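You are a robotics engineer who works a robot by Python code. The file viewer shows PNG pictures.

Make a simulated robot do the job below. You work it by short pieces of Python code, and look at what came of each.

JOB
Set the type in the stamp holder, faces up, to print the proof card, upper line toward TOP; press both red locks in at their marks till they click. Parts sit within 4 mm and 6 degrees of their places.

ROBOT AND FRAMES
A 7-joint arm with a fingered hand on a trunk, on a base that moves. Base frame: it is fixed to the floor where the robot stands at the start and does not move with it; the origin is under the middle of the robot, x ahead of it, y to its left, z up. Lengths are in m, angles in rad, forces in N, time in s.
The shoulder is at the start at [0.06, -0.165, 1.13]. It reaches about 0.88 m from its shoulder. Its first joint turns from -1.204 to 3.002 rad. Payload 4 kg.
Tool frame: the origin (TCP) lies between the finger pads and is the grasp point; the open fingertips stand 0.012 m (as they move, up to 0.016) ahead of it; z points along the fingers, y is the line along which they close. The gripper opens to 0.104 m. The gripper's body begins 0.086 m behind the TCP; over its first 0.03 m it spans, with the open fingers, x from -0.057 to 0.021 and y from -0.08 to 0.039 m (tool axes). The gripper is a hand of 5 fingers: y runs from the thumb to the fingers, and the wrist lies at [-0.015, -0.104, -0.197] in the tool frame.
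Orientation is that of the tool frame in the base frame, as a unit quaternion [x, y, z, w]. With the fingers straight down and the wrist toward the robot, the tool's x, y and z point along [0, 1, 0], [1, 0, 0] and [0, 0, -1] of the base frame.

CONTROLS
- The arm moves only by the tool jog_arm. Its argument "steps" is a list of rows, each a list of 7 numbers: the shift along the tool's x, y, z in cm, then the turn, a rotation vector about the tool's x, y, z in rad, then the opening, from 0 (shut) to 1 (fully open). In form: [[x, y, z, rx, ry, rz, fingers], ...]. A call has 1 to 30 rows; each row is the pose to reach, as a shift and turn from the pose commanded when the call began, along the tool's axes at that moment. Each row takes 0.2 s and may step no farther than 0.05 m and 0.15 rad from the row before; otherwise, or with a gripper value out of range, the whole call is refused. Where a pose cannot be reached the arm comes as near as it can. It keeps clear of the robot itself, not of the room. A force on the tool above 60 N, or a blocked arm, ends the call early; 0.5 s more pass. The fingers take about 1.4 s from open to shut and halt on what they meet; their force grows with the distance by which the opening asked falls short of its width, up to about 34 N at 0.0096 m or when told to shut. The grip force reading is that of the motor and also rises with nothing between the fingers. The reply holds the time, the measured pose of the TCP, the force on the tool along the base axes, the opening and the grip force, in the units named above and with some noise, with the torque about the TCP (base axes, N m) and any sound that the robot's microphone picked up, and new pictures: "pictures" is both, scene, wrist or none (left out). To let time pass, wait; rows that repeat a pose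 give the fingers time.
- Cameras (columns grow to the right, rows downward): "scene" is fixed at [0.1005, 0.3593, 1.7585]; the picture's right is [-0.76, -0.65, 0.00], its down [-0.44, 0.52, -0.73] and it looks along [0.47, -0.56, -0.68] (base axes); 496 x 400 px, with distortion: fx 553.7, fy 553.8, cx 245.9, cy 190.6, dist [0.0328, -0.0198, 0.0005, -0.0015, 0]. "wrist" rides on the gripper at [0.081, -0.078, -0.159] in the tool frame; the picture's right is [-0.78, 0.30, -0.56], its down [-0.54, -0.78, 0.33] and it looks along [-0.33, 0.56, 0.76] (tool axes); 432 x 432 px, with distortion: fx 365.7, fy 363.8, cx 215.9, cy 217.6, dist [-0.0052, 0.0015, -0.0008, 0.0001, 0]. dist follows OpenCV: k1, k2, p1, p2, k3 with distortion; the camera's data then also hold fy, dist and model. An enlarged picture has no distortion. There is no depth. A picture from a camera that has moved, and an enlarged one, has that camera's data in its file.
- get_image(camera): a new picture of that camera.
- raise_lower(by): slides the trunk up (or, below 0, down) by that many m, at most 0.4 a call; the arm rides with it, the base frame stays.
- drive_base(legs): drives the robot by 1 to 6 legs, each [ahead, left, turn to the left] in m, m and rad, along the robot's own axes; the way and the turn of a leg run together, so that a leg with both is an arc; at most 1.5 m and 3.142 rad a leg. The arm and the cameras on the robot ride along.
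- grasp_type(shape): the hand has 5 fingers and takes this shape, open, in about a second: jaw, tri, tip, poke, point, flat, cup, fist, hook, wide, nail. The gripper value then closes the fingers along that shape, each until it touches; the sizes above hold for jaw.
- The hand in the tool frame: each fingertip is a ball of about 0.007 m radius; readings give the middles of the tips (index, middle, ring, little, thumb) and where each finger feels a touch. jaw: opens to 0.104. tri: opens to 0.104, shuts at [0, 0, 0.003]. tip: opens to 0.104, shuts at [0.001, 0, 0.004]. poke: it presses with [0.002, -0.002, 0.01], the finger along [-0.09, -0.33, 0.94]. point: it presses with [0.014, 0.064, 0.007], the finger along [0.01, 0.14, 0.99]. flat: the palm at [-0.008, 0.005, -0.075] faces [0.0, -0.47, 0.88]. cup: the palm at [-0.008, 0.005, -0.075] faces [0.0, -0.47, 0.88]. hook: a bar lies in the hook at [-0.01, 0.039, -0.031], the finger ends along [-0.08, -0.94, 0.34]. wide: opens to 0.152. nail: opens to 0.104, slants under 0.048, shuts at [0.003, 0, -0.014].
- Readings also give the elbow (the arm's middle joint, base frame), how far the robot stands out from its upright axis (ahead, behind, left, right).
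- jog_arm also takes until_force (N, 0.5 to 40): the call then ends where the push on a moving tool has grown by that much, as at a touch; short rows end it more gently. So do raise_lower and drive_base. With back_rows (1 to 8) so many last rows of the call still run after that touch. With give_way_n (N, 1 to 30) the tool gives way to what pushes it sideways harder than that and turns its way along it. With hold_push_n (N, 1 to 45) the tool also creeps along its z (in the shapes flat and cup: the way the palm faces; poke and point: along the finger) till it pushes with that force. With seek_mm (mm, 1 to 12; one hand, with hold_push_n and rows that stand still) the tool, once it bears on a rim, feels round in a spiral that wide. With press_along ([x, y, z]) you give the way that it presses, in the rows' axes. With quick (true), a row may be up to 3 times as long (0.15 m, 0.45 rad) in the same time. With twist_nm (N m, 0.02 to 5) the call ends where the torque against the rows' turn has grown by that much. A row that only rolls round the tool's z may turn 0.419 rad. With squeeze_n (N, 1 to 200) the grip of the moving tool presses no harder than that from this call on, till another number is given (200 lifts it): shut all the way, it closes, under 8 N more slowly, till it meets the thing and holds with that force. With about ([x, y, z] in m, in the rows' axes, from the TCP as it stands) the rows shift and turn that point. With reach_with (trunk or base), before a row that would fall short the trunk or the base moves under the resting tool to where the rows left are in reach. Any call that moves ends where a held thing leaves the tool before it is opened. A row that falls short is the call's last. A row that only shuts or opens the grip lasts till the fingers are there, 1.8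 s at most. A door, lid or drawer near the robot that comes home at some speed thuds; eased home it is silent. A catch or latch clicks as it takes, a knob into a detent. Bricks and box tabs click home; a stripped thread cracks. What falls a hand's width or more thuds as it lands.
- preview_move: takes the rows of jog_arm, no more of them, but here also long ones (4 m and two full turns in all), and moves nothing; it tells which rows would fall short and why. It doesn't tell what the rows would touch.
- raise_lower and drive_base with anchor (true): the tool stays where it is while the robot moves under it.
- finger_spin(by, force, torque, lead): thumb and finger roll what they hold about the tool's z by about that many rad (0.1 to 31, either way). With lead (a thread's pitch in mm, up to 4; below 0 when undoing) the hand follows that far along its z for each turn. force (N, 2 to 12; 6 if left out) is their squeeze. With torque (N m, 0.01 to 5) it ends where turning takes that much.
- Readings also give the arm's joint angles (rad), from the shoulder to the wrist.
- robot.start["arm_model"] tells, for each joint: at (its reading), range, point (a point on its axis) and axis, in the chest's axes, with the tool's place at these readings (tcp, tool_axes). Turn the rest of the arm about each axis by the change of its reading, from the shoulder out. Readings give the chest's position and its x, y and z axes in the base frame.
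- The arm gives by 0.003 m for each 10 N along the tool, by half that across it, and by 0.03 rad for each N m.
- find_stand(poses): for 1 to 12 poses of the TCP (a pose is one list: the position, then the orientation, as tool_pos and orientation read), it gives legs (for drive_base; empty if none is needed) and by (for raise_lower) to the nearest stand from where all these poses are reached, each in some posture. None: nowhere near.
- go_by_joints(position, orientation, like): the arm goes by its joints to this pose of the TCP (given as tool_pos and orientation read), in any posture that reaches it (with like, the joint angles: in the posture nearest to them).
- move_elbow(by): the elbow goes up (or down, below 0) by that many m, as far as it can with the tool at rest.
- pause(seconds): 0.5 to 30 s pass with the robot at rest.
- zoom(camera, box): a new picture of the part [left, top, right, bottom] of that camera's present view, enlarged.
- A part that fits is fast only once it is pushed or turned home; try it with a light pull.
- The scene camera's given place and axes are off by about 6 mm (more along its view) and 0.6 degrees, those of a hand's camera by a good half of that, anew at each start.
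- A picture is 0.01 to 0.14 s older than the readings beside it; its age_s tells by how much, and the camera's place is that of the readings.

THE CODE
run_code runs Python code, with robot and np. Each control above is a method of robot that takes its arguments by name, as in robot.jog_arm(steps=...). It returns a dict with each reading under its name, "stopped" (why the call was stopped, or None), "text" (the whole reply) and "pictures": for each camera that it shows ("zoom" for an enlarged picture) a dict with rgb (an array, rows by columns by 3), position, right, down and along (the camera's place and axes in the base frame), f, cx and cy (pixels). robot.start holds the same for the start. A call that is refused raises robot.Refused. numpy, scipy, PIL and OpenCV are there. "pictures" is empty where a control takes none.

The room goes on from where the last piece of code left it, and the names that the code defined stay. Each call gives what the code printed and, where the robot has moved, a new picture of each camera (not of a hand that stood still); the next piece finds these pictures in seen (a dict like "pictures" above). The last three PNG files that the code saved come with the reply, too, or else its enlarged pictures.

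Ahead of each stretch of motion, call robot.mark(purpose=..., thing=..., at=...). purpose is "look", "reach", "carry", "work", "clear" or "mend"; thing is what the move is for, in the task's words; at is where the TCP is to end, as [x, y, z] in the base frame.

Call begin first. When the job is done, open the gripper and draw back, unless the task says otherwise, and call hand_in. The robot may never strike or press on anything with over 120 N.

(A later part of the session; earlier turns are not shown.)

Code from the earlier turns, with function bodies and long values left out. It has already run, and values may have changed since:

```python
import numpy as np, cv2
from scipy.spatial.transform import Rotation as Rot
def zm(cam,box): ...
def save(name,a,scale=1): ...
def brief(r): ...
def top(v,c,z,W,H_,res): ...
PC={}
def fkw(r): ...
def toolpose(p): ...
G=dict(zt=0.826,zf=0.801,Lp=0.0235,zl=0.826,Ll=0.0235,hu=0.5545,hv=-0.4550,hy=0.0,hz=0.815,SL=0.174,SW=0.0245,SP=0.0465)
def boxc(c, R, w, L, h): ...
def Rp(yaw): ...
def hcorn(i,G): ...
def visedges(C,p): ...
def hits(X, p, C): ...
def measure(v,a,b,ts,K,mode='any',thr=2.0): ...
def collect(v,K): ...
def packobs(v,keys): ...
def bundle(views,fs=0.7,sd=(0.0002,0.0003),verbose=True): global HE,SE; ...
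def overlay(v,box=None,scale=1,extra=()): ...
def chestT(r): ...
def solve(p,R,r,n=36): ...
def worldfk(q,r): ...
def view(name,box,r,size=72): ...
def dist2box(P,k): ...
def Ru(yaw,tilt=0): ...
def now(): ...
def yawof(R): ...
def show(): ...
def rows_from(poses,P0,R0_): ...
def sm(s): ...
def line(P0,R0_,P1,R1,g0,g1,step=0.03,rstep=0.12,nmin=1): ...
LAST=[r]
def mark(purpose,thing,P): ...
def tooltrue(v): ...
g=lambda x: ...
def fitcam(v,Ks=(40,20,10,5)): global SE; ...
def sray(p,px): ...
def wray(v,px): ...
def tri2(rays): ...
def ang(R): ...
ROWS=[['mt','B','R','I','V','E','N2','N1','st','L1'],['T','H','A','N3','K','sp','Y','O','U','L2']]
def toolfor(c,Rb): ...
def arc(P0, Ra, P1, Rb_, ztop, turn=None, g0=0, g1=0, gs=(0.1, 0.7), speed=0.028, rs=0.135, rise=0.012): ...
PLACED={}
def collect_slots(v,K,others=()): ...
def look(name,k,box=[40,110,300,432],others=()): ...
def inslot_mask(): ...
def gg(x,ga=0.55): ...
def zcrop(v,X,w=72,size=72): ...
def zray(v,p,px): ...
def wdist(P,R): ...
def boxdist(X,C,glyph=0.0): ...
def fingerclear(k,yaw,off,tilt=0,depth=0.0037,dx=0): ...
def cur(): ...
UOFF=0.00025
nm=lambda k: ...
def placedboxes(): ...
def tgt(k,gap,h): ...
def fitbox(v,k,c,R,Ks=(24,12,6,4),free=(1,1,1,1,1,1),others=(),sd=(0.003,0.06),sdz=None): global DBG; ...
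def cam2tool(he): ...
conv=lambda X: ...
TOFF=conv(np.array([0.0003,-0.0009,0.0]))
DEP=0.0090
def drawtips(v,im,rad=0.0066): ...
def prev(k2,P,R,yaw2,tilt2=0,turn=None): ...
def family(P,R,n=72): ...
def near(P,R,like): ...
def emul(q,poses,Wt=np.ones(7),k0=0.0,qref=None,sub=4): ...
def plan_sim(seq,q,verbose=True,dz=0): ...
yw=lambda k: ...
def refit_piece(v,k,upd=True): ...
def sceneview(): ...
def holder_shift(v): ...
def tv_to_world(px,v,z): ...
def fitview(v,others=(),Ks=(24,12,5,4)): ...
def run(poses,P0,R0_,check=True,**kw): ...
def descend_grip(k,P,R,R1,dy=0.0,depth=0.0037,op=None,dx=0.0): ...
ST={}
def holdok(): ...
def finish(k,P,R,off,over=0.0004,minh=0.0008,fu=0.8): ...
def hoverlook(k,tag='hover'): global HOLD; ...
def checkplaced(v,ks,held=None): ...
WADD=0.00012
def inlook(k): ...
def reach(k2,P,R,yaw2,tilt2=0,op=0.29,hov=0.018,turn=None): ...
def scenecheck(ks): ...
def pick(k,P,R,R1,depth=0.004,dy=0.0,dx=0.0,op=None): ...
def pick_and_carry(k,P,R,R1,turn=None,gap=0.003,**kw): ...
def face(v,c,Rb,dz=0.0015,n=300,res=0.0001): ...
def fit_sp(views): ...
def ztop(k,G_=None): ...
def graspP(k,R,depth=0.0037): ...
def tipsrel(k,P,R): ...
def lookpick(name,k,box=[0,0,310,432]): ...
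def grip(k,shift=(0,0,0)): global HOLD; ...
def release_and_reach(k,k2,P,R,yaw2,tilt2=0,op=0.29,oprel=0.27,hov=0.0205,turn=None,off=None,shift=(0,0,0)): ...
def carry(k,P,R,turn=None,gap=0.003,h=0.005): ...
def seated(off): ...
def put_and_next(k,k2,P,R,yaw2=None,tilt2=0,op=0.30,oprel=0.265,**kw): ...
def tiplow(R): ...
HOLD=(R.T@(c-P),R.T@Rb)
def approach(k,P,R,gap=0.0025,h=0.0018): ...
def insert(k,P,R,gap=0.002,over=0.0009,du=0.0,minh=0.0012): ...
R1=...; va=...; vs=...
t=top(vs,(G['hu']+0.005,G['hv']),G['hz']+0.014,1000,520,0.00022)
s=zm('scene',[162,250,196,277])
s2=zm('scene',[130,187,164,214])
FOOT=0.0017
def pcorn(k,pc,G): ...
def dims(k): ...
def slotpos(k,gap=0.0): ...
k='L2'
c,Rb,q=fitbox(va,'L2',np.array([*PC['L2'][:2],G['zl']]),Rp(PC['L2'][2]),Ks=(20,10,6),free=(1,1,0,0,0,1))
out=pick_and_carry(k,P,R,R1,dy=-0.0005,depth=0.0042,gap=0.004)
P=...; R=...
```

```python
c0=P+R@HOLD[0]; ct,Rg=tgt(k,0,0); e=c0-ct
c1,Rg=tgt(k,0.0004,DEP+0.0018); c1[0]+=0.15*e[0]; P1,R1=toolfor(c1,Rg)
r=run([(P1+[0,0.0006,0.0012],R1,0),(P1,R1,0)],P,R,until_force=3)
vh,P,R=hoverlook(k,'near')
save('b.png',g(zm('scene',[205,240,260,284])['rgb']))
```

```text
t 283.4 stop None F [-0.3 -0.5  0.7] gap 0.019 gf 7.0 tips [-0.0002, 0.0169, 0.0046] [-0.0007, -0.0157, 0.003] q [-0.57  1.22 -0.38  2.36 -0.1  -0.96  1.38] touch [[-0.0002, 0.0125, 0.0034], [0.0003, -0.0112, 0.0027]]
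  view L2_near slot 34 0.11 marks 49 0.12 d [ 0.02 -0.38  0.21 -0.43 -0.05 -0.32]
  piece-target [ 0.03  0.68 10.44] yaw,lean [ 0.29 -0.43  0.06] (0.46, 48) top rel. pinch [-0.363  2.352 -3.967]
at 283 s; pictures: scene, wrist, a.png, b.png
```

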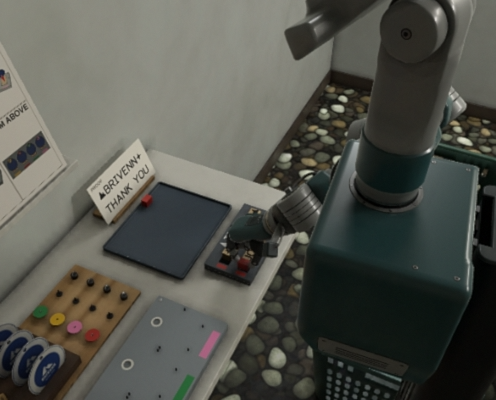

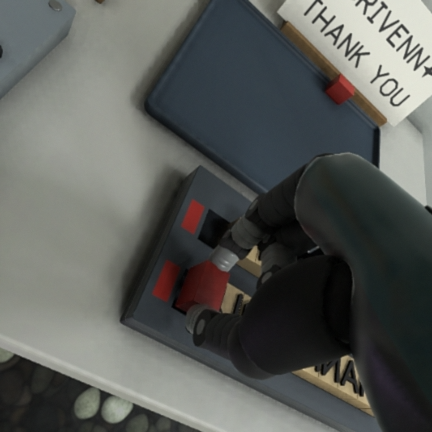

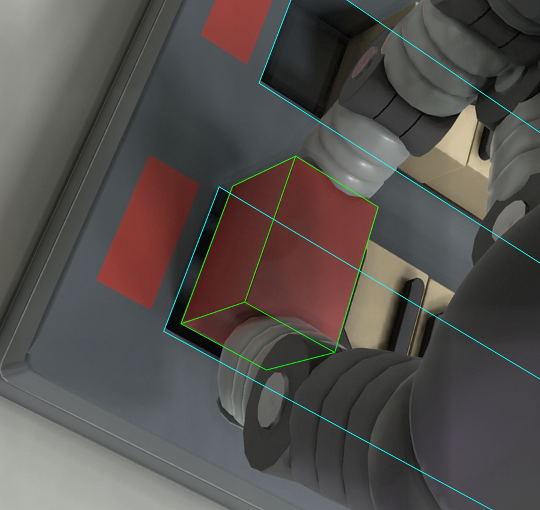

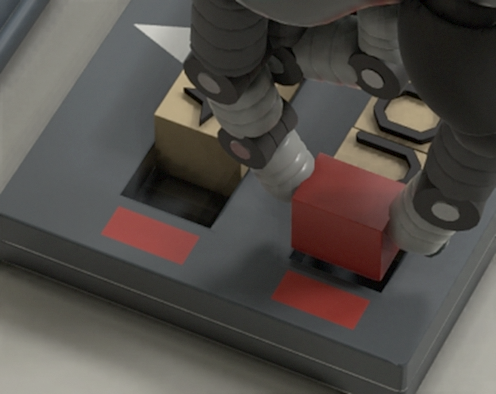

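```python
def insert_lock(k,P,R,gap=0.0005):
    c0=P+R@HOLD[0]; ct,Rg=tgt(k,0,0); Pf,R1=toolfor(ct,Rg); e=c0-ct
    h=max(0.001,G['hz']+0.001+tiplow(R)-Pf[2]); print('  release height',round(h*1000,1))
    d=np.array([-0.7*e[0],0.7*(gap-e[1]),0]); hs=[e[2]-0.0008]+list(np.linspace(e[2]-0.0008,h,5)[1:])
    r=run([(P+d+[0,0,a-e[2]],R,0) for a in hs],P,R,until_force=2.5); print([l for l in r['text'].split('\n') if 'sound' in l or 'click' in l])
    return inlook(k)
vi,P,R,off=insert_lock(k,P,R)
save('b.png',g(zm('scene',[205,240,260,284])['rgb']))
```

```text
release height 2.8
t 284.8 stop None F [-0.2  0.3 -0.6] gap 0.019 gf 7.2 tips [-0.0002, 0.0169, 0.0046] [-0.0002, -0.0165, 0.0028] q [-0.56  1.2  -0.39  2.34 -0.11 -0.94  1.38] touch [[0.0004, 0.0126, 0.0038], [-0.0007, -0.0112, 0.0029]]
[]
  view L2_in slot 40 0.16 marks 48 0.13 d [-0.36 -0.77  1.01 -0.78 -1.25 -0.41]
  piece-target [ 0.4  -0.51  3.54] yaw,lean [ 0.38  0.04 -0.59] (0.27, 31) top rel. pinch [-0.515  2.203 -3.965]
at 285 s; pictures: scene, wrist, a.png, b.png
```

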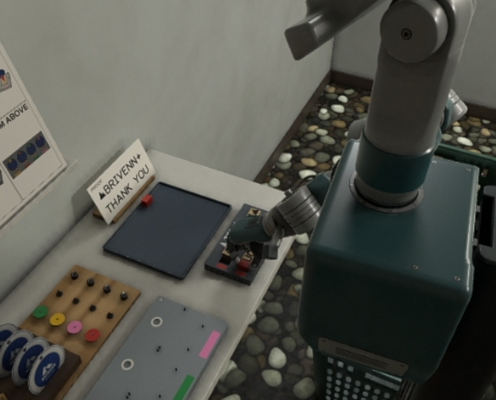

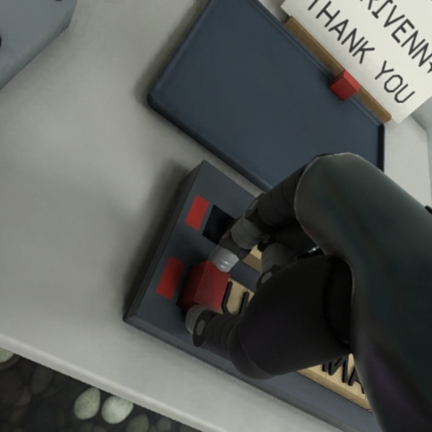

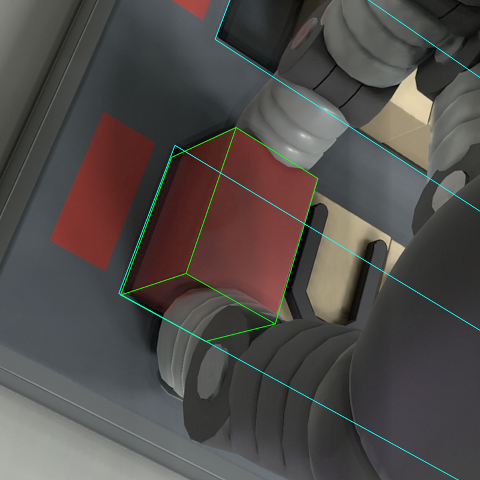

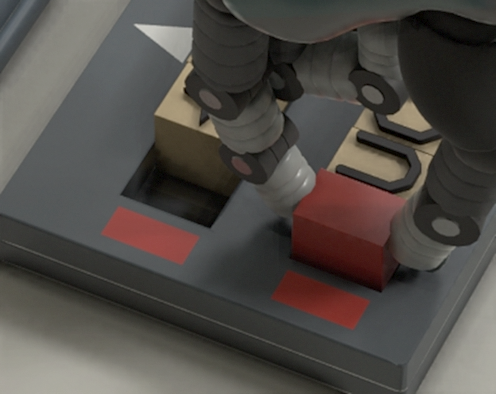

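```python
for tl in (10,15,18,20,25):
    R1=Ru(yw('L1'),tl); print(tl,round(wdist(graspP('L1',R1),R1),3))
TL=min(t for t in (10,15,18,20,25) if wdist(graspP('L1',Ru(yw('L1'),t)),Ru(yw('L1'),t))<0.643)
out=release_and_reach('L2','L1',P,R,yw('L1'),TL,op=0.31,oprel=0.27)
if out: va,P,R,R1=out
save('b.png',g(zm('scene',[205,240,260,284])['rgb']))
vs=sceneview()
c,Rb,q=fitbox(vs,'L2',*PLACED['L2'],Ks=(12,8,5),free=(0,1,1,0,0,1),others=inslot_mask()+[boxc(*PLACED['U'],*dims('U'))]); print((c-PLACED['L2'][0])*1000,ang(Rb),q)
```

```text
10 0.641
15 0.628
18 0.62
20 0.615
25 0.604
t 286.3 stop None F [ 0.3 -0.2  0. ] gap 0.0259 gf 0.1 tips [0.0001, 0.0213, 0.0044] [0.0005, -0.0218, 0.0027] q [-0.56  1.2  -0.39  2.34 -0.11 -0.94  1.38] touch []
t 290.7 stop None F [-0.1 -0.9 -0.3] gap 0.0297 gf 0.1 tips [-0.0004, 0.0228, 0.0044] [-0.0002, -0.0239, 0.0033] q [ 0.83  0.77 -0.75  0.77  1.72 -1.3  -1.83] touch []
  view L1_above tray 52 0.39 d [-0.23  0.26  0.3  -0.32  0.89  0.38]
   piece moved [-0.01  0.01] -0.28 (0.41, 113)
   tips in piece frame [ 0.1 22.3 15.1] [ -0.3 -24.4  16.1] yaw err -0.04
[0.    1.018 1.459] [-0.08  0.    0.  ] (0.17, 67)
at 291 s; pictures: scene, wrist, a.png, b.png
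```

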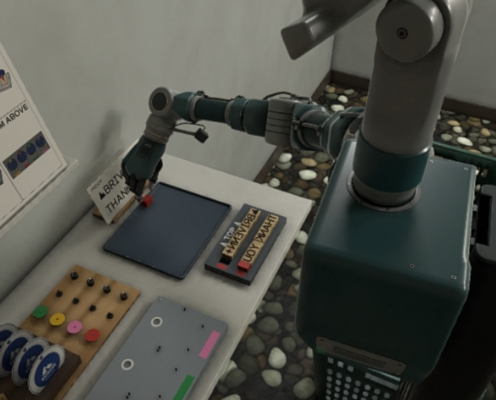

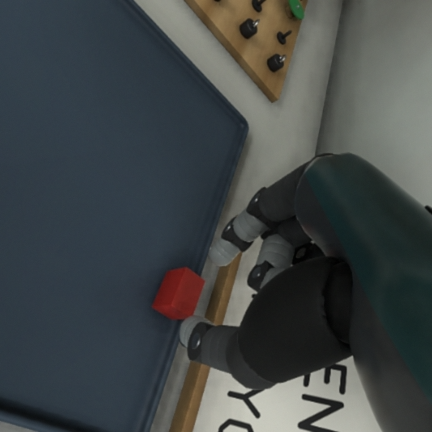

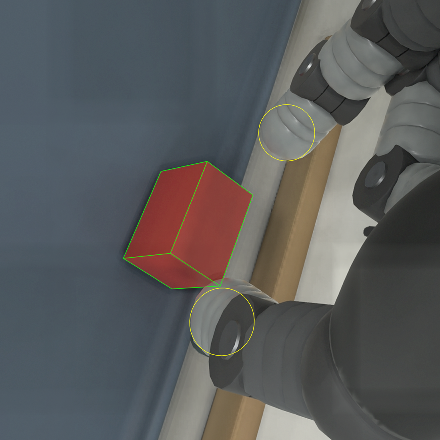

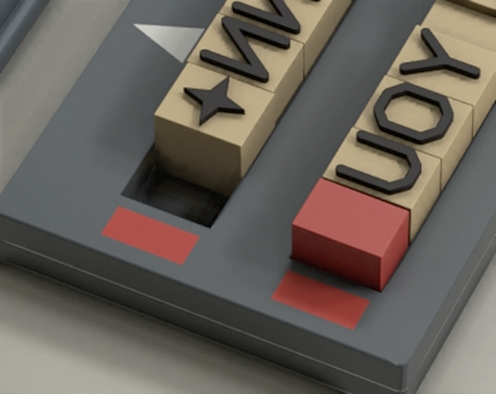

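```python
k='L1'
out=pick_and_carry(k,P,R,R1,dy=-0.0005,depth=0.004,gap=0.0035)
if out:
    vh,P,R=out
    c0=P+R@HOLD[0]; ct,Rg=tgt(k,0,0); e=c0-ct
    c1,Rg=tgt(k,0.0005,DEP+0.0018); c1[0]+=0.15*e[0]; P1,R1=toolfor(c1,Rg)
    r=run([(P1+[0,0.0006,0.0012],R1,0),(P1,R1,0)],P,R,until_force=3)
    vh,P,R=hoverlook(k,'near')
else: P,R=ST['P'],ST['R']
```

```text
t 292.0 stop None F [ 0.3 -0.3 -0.3] gap 0.0297 gf 0.0 tips [-0.0004, 0.0228, 0.0044] [-0.0002, -0.0239, 0.0033] q [ 0.83  0.73 -0.75  0.69  1.71 -1.29 -1.88] touch []
  view L1_down tray 50 0.54 d [ 0.53  0.9   0.03  0.69 -0.25 -0.53]
   height error -1.39
grip gap 0.0195 6.6 F None tips [-0.0002, 0.0161, 0.0039] [0.0002, -0.0182, 0.0036] touch [[0.0001, 0.0117, 0.0042], None, None, None, [-0.0002, -0.0117, 0.0029]]
  view L1_held d [0. 0. 0. 0. 0. 0.]
  piece [ 816.977 -459.717  824.936] [88.67  0.48  0.73] (0.33, 92) was [ 817.939 -462.916] 88.2 top rel. pinch [-0.051  1.207 -5.373]
t 297.8 stop None F [-0.7 -0.2 -0.3] gap 0.0182 gf 6.9 tips [-0.0002, 0.0161, 0.0039] [0.0002, -0.0182, 0.0036] q [-0.2   1.06 -0.58  2.3  -0.01 -1.24  1.12] touch [[-0.0001, 0.0118, 0.0038], [0.0001, -0.012, 0.003]]
  view L1_hover slot 44 0.51 marks 58 0.17 d [-1.08 -0.47  0.54 -0.93 -0.69 -1.04]
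  piece-target [ 0.46  3.75 14.67] yaw,lean [0.79 0.32 0.13] (0.15, 66) top rel. pinch [-0.148  0.744 -5.346]
t 298.7 stop None F [-0.7 -0.4 -1.2] gap 0.0182 gf 6.6 tips [-0.0002, 0.0161, 0.0039] [0.0002, -0.0182, 0.0036] q [-0.21  1.06 -0.57  2.29 -0.04 -1.23  1.14] touch [[-0.0002, 0.0117, 0.0036], [0.0003, -0.0118, 0.0028]]
  view L1_near slot 49 0.32 marks 58 0.18 d [ 0.35  0.3   0.58 -1.66 -0.45  2.11]
  piece-target [ 0.82  0.04 11.  ] yaw,lean [-0.06 -0.39 -0.51] (0.13, 57) top rel. pinch [-0.186  0.761 -5.323]
at 299 s; pictures: scene, wrist, g.png, a.png
```

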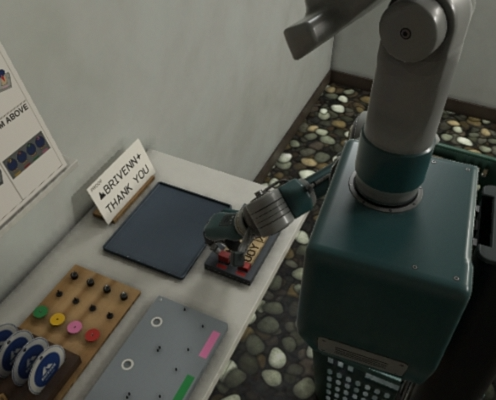

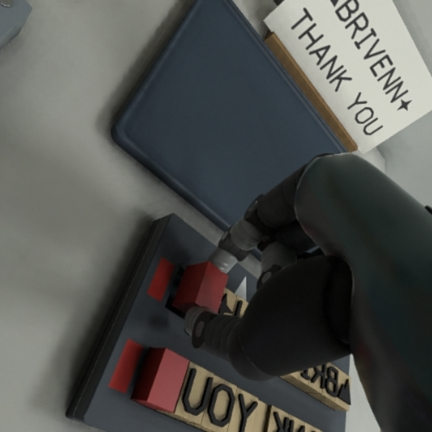

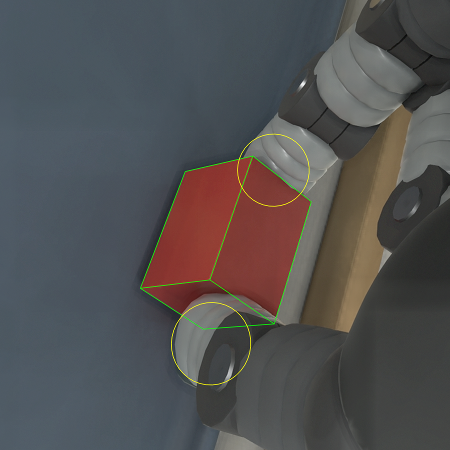

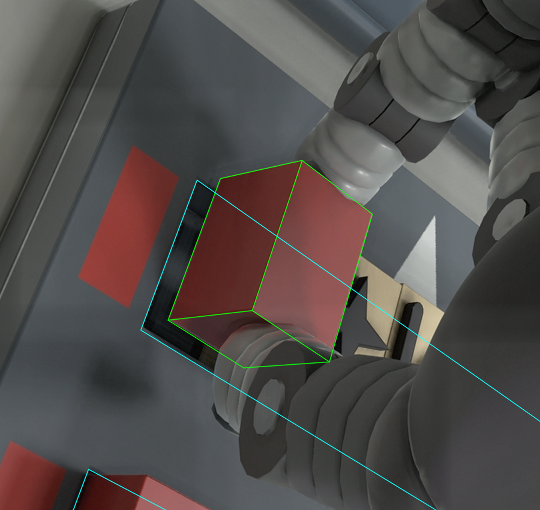

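```python
def insert_lock(k,P,R,gap=0.0005,f=0.95):
    c0=P+R@HOLD[0]; ct,Rg=tgt(k,0,0); Pf,R1=toolfor(ct,Rg); e=c0-ct
    h=max(0.002,G['hz']+0.001+tiplow(R)-Pf[2]); print('  release height',round(h*1000,1))
    d=np.array([-f*e[0],0.7*(gap-e[1]),0]); hs=[e[2]-0.0008]+list(np.linspace(e[2]-0.0008,h,5)[1:])
    r=run([(P+d+[0,0,a-e[2]],R,0) for a in hs],P,R,until_force=2.5)
    return inlook(k)
vi,P,R,off=insert_lock(k,P,R)
save('b.png',g(zm('scene',[205,240,260,284])['rgb']))
```

```text
release height 4.0
t 300.4 stop None F [-0.2  1.  -0.5] gap 0.0182 gf 7.1 tips [-0.0002, 0.0161, 0.0039] [0.0002, -0.0182, 0.0036] q [-0.22  1.05 -0.58  2.27 -0.06 -1.22  1.14] touch [[-0.0002, 0.0113, 0.0042], [-0.0005, -0.0122, 0.0026]]
  view L1_in slot 37 0.14 marks 58 0.21 d [ 0.16 -0.37 -1.   -0.43 -0.35 -0.96]
  piece-target [-0.75  0.01  2.91] yaw,lean [-0.1  -0.58 -3.83] (0.51, 35) top rel. pinch [-0.241  0.907 -5.297]
at 300 s; pictures: scene, wrist, a.png, b.png
```

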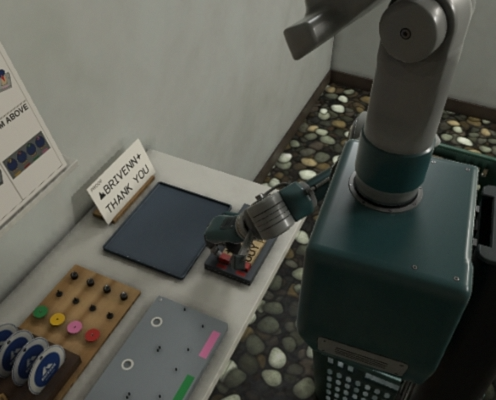

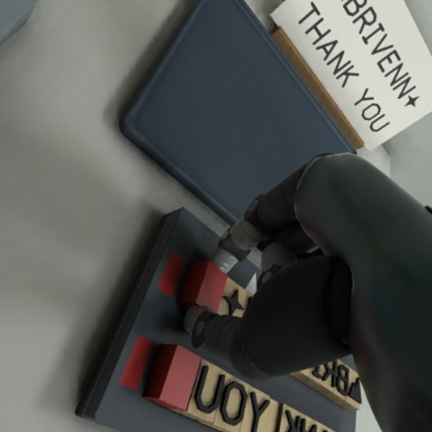

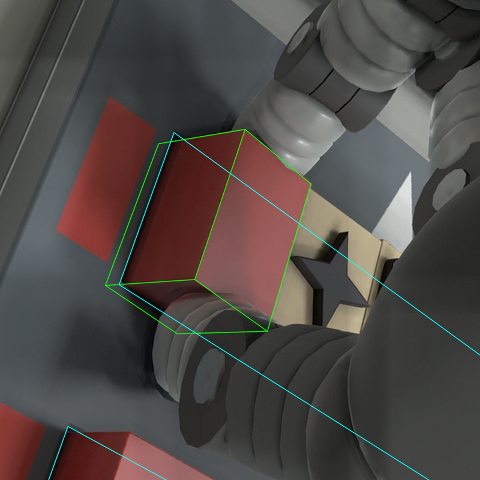

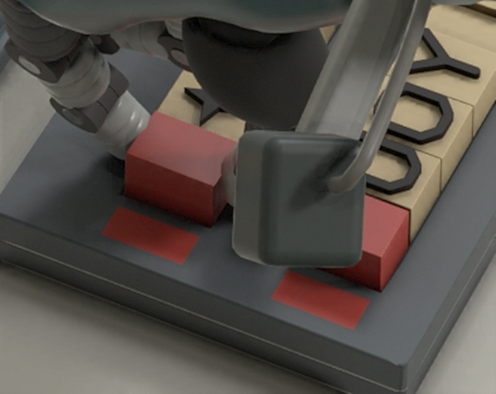

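```python
PLACED['L1']=(slotpos('L1')[0]+[UOFF,0,0],slotpos('L1')[1])
mark('clear',nm('L1'),P+[0,0,0.035]); r=run([(P,R,0.255)],P,R,check=False)
R1=Ru(0); Pt=np.array([PLACED['L1'][0][0]+0.002,PLACED['L1'][0][1],0.866])
mark('reach',nm('L1'),Pt-[0,0,0.025])
r=run([(P+[0,0,0.008],R,0.255),(P+[0,0,0.018],R,0.255)]+line(P+[0,0,0.018],R,Pt,R1,0.255,0.255,step=0.012,rstep=0.1),P,R)
r=robot.grasp_type(shape='poke'); LAST[0]=r; print(r['fingertips'],r['finger_gap'],r['stopped'])
vp=view('poke',[0,0,330,432],r); fitview(vp,placedboxes()); P,R=tooltrue(vp); print(P*1000)
for j in ('L1','L2'):
    c,Rb,q=fitbox(vp,j,PLACED[j][0]+[0,0.0005,0.001],PLACED[j][1],Ks=(16,8,5),free=(0,1,1,0,0,1),others=inslot_mask()); print(j,(c-PLACED[j][0])*1000,ang(Rb),q)
save('a.png',g(drawtips(vp,overlay(vp))[1200:2592,400:1900]),0.5)
s=zm('scene',[195,195,295,275]); save('b.png',g(s['rgb']),1.5)
```

```text
t 301.3 stop None F [0.2 1.  0.2] gap 0.0257 gf 0.0 tips [-0.0002, 0.0195, 0.004] [0.0, -0.0219, 0.0028] q [-0.22  1.05 -0.58  2.27 -0.06 -1.22  1.14] touch []
t 302.7 stop None F [-0.9  0.4 -0.4] gap 0.0257 gf 0.1 tips [-0.0003, 0.0204, 0.0048] [0.0002, -0.021, 0.0029] q [-0.3   1.25 -0.44  2.33  0.17 -1.01  1.25] touch []
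[[0.0019, 0.0031, 0.004], [-0.0084, -0.0038, -0.0417], [-0.0245, -0.0067, -0.0492], [-0.0377, -0.0087, -0.058], [0.0097, 0.0013, -0.0391]] 0.0 None
  view poke slot 54 0.18 marks 48 0.17 d [-0.52  0.71 -0.46  0.27  0.12  0.86]
[ 561.657 -377.269  865.642]
L1 [0.    1.04  1.299] [-1.56  0.    0.  ] (0.33, 77)
L2 [0.    0.787 1.22 ] [0.17 0.   0.  ] (0.71, 41)
at 304 s; pictures: scene, wrist, a.png, b.png
```

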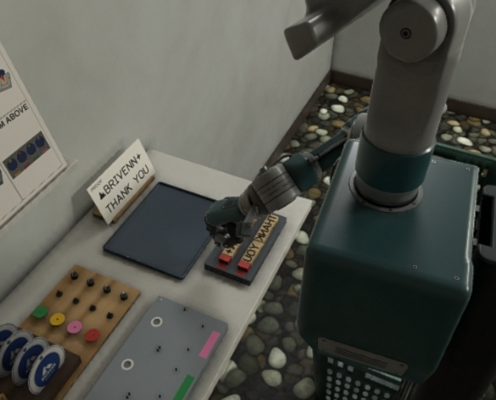

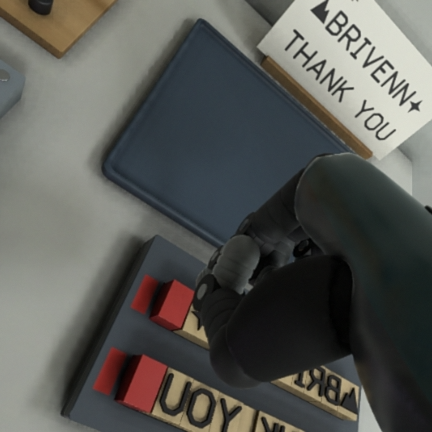

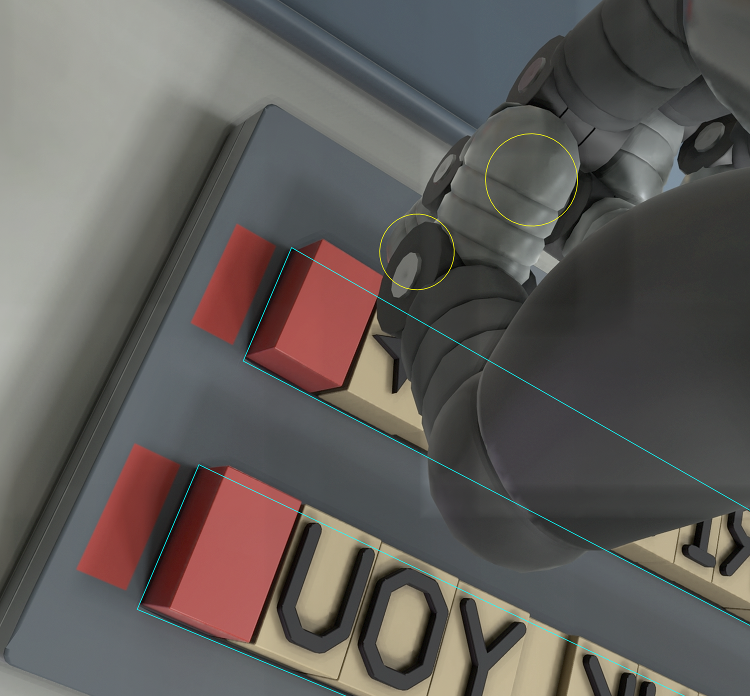

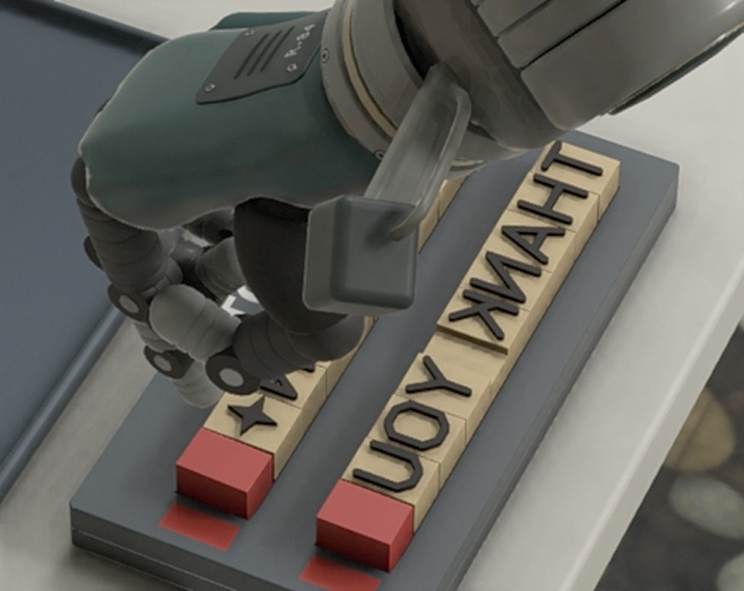

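```python
POKE=np.array([0.0019,0.0025,0.004])+TOFF
def pressP(j,R): 
    c=PLACED[j][0]+[0,0.0012,0.0013]; return c+[0,0,0.008]-R@POKE
R1=Ru(0); Pc=pressP('L1',R1); print(Pc*1000)
mark('work','upper red lock',Pc-[0,0,0.002])
ps=[(Pc+[0,0,0.012],R1,1.0),(Pc+[0,0,0.004],R1,1.0)]+[(Pc+[0,0,z],R1,1.0) for z in np.arange(0.002,-0.0141,-0.0015)]
r=run(ps,P,R,until_force=18); print(r['text']); show()
vs=sceneview(); save('b.png',g(zm('scene',[205,235,265,284])['rgb']),1.3)
```

```text
[ 556.888 -379.176  842.476]
t 308.0 stop stopped in row 13: the force on the tool changed by as much as was asked; the commanded pose now lies on the row's line, as far along as the tool got F [-0.9  0.4  3.8] gap 0.0 gf 0.0 tips [0.0016, 0.0009, 0.0019] [0.0055, -0.0035, -0.0407] q [-0.32  1.18 -0.46  2.27  0.09 -0.98  1.24] touch [[0.0048, 0.004, 0.011]]
    heard snap
time: 308.0
tool_pos: [0.6394, -0.221, 0.8405]
orientation: [0.61, 0.792, 0.002, 0.005]
wrist_force: [-1.0, 0.1, 3.8]
ft_torque: [-0.01, -0.03, -0.02]
finger_gap: 0.0
gripper_force: 0.0
shape: poke
fingertips: [[0.0016, 0.0009, 0.0019], [-0.0087, -0.0038, -0.0462], [-0.0254, -0.0072, -0.0548], [-0.0367, -0.0078, -0.0628], [0.0055, -0.0035, -0.0407]]
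touch: [[0.0048, 0.004, 0.011], -, -, -, -]
joint angles: [-0.321, 1.182, -0.464, 2.269, 0.089, -0.981, 1.241]
elbow: [0.4206, -0.5375, 1.1426]
joints allow a turn about the tool's z of: [1.92, -0.698]
trunk travel left (down, up): [-0.775, 0.135]
robot x, y, heading: [0.221, -0.1016, 0.356]
stands out: [0.39, 0.24, 0.24, 0.559]
chest position: [0.2246, -0.1067, 1.2786]
chest axes: [[0.9368, 0.35, 0.0002], [-0.35, 0.9368, 0.0032], [0.0009, -0.0031, 1.0]]
heard: snap
stopped in row 13: the force on the tool changed by as much as was asked; the commanded pose now lies on the row's line, as far along as the tool got
  now [ 558.53 -380.61  841.42] yaw -0.46 z [ 8.7 -5.3]
at 308 s; pictures: scene, wrist, b.png
```

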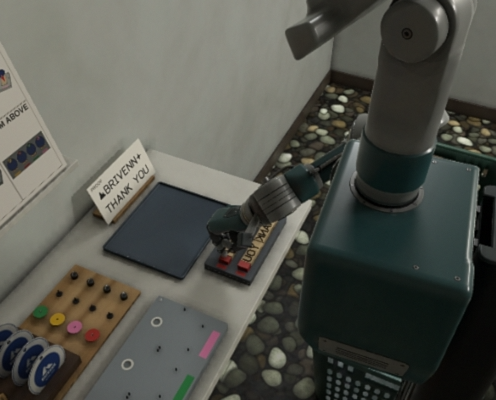

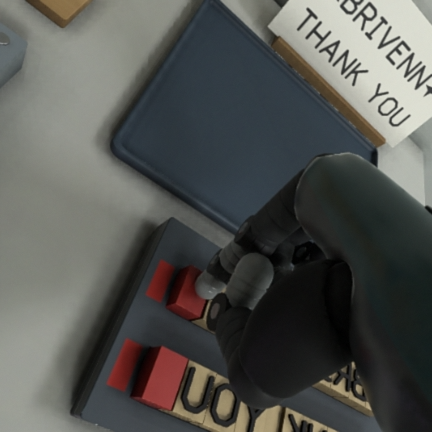

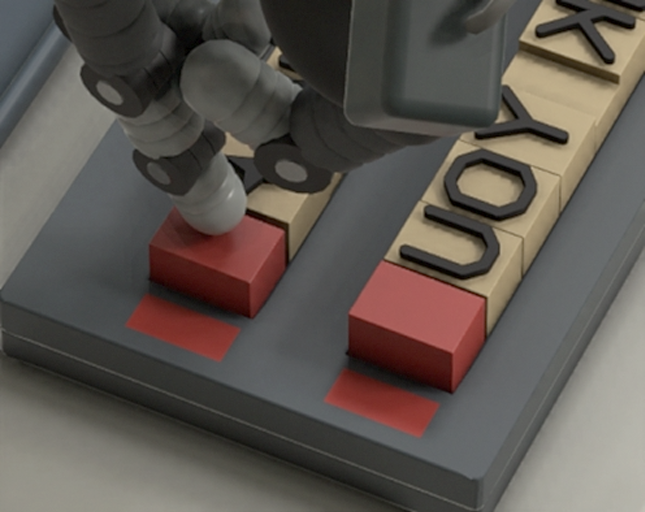

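```python
P,R=now(); Pc=pressP('L2',R1)+[0.0003,0.0005,0]
mark('reach','lower red lock',Pc)
ps=[(P+[0,0,0.008],R,1.0),(P+[-0.006,0,0.016],R1,1.0),((P+Pc)/2+[0,0,0.018],R1,1.0),(Pc+[0.003,0,0.013],R1,1.0),(Pc+[0,0,0.007],R1,1.0)]
r=run(ps,P,R)
vp=view('poke2',[0,0,330,432],r); fitview(vp,placedboxes()); P,R=tooltrue(vp); print((P-Pc)*1000)
mark('work','lower red lock',Pc-[0,0,0.002])
ps=[(Pc+[0,0,z],R1,1.0) for z in np.r_[0.004,np.arange(0.002,-0.0141,-0.0015)]]
r=run(ps,P,R,until_force=18); print([l for l in r['text'].split('\n') if 'heard' in l]); show()
save('b.png',g(zm('scene',[205,235,265,284])['rgb']),1.3)
```

```text
t 309.4 stop None F [-0.3  0.4  0.9] gap 0.0 gf 0.1 tips [0.0028, -0.0001, 0.0025] [0.0055, -0.0035, -0.0407] q [-0.52  1.27 -0.41  2.38 -0.04 -0.98  1.4 ] touch []
  view poke2 slot 42 0.24 marks 48 0.15 d [ 0.06 -0.2   0.08 -0.12  0.14  0.8 ]
[-0.194  0.158  4.557]
t 312.2 stop stopped in row 12: the force on the tool changed by as much as was asked; the commanded pose now lies on the row's line, as far along as the tool got F [ 0.8 -0.4  3.9] gap 0.0 gf 0.0 tips [0.0019, 0.001, 0.0029] [0.0055, -0.0035, -0.0407] q [-0.52  1.24 -0.42  2.35 -0.07 -0.97  1.38] touch [[0.0052, 0.0039, 0.0112]]
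    heard snap
['heard: snap']
  now [ 513.67 -380.22  838.52] yaw 0.04 z [ 5.4 -2.4]
at 312 s; pictures: scene, wrist, b.png
```

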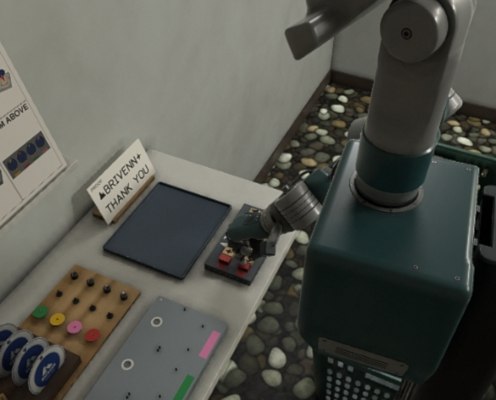

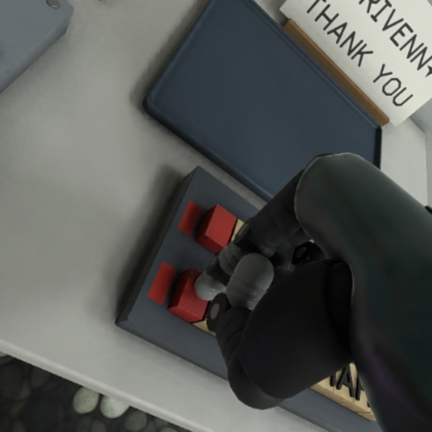

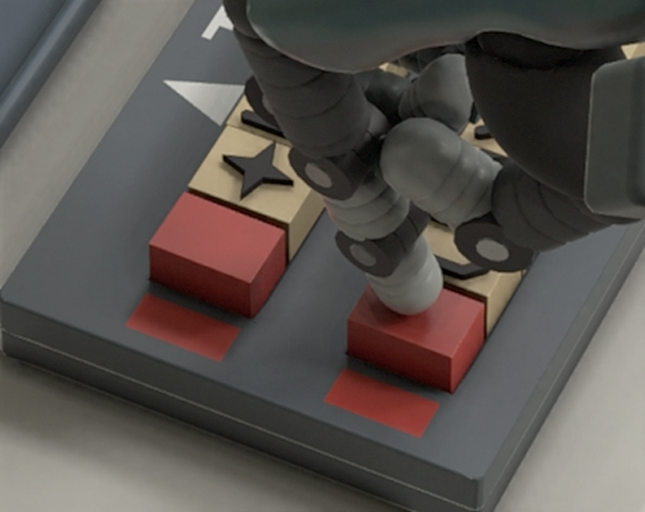

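```python
P,R=now(); R1=Ru(15); Pe=np.array([0.62,-0.54,0.99]); mark('clear','stamp holder',Pe)
Pa=P+[0.003,0,0.03]
ps=[(P+[0,0,0.012],R,1.0),(Pa,R,1.0)]
for s in np.linspace(0,1,8)[1:]:
    ps.append((Pa+(Pe-Pa)*np.array([sm(s),sm(s),1-(1-s)**1.5]),R@Rot.from_rotvec(Rot.from_matrix(R.T@R1).as_rotvec()*sm(s)).as_matrix(),1.0))
r=run(ps,P,R)
if r:
    r=robot.grasp_type(shape='jaw'); LAST[0]=r; print(r['finger_gap'],r['wrist_force'])
    vs=sceneview(); print('holder shift',holder_shift(vs))
    for j in ('L1','L2'):
        c,Rb,q=fitbox(vs,j,PLACED[j][0]+[0,0.0007,-0.001],PLACED[j][1],Ks=(12,8,5),free=(0,1,1,0,0,1),others=inslot_mask()+[boxc(np.array([G['hu'],G['hv']+G['SL']/2+0.012,G['hz']-0.002]),Rp(0),0.022,0.1,0.01)]); print(j,(c-PLACED[j][0])*1000,ang(Rb),q)
    t=top(vs,(G['hu']+0.005,G['hv']),G['hz']+0.014,1050,520,0.00022); save('a.png',g(np.ascontiguousarray(t[:,::-1])))
    save('b.png',g(zm('scene',[198,198,298,288])['rgb']),1.8)
```

```text
t 315.2 stop None F [ 0.4 -0.4  0.2] gap 0.0 gf 0.0 tips [0.002, -0.0011, 0.0031] [0.0055, -0.0035, -0.0407] q [-0.12  2.12 -0.69  2.05 -0.12  0.    1.97] touch []
0.0948 [0.3, 0.2, -0.1]
holder shift [-3975.341   -22.309     0.226]
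L1 [ 0.     0.113 -0.026] [-3.35  0.    0.  ] (0.79, 33)
L2 [0.    1.312 0.218] [-0.42  0.    0.  ] (0.12, 51)
at 316 s; pictures: scene, wrist, a.png, b.png
```

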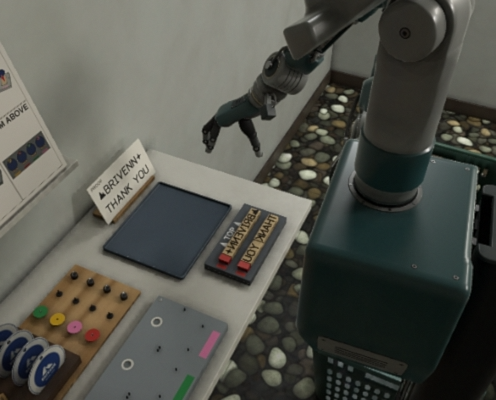

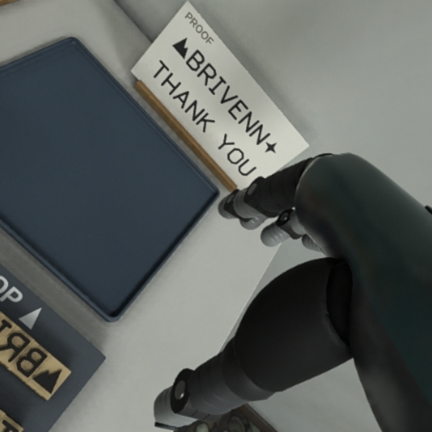

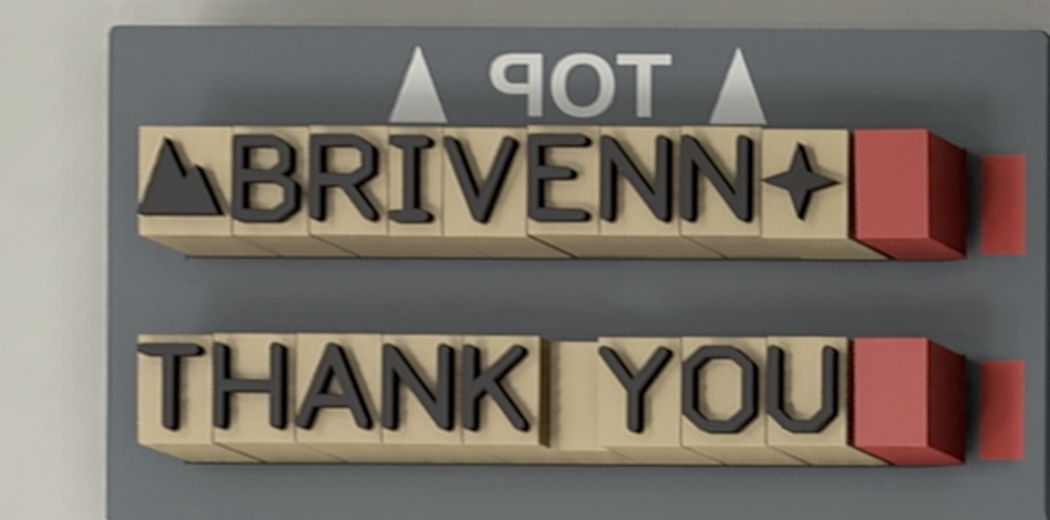

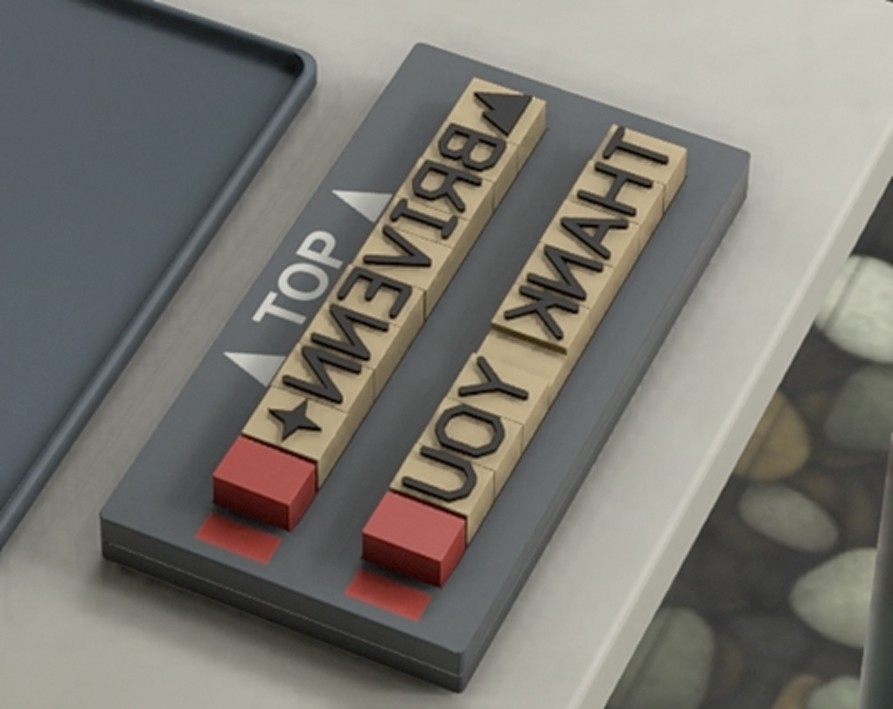

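Request:
hand_in()

```text
Handed in.
```

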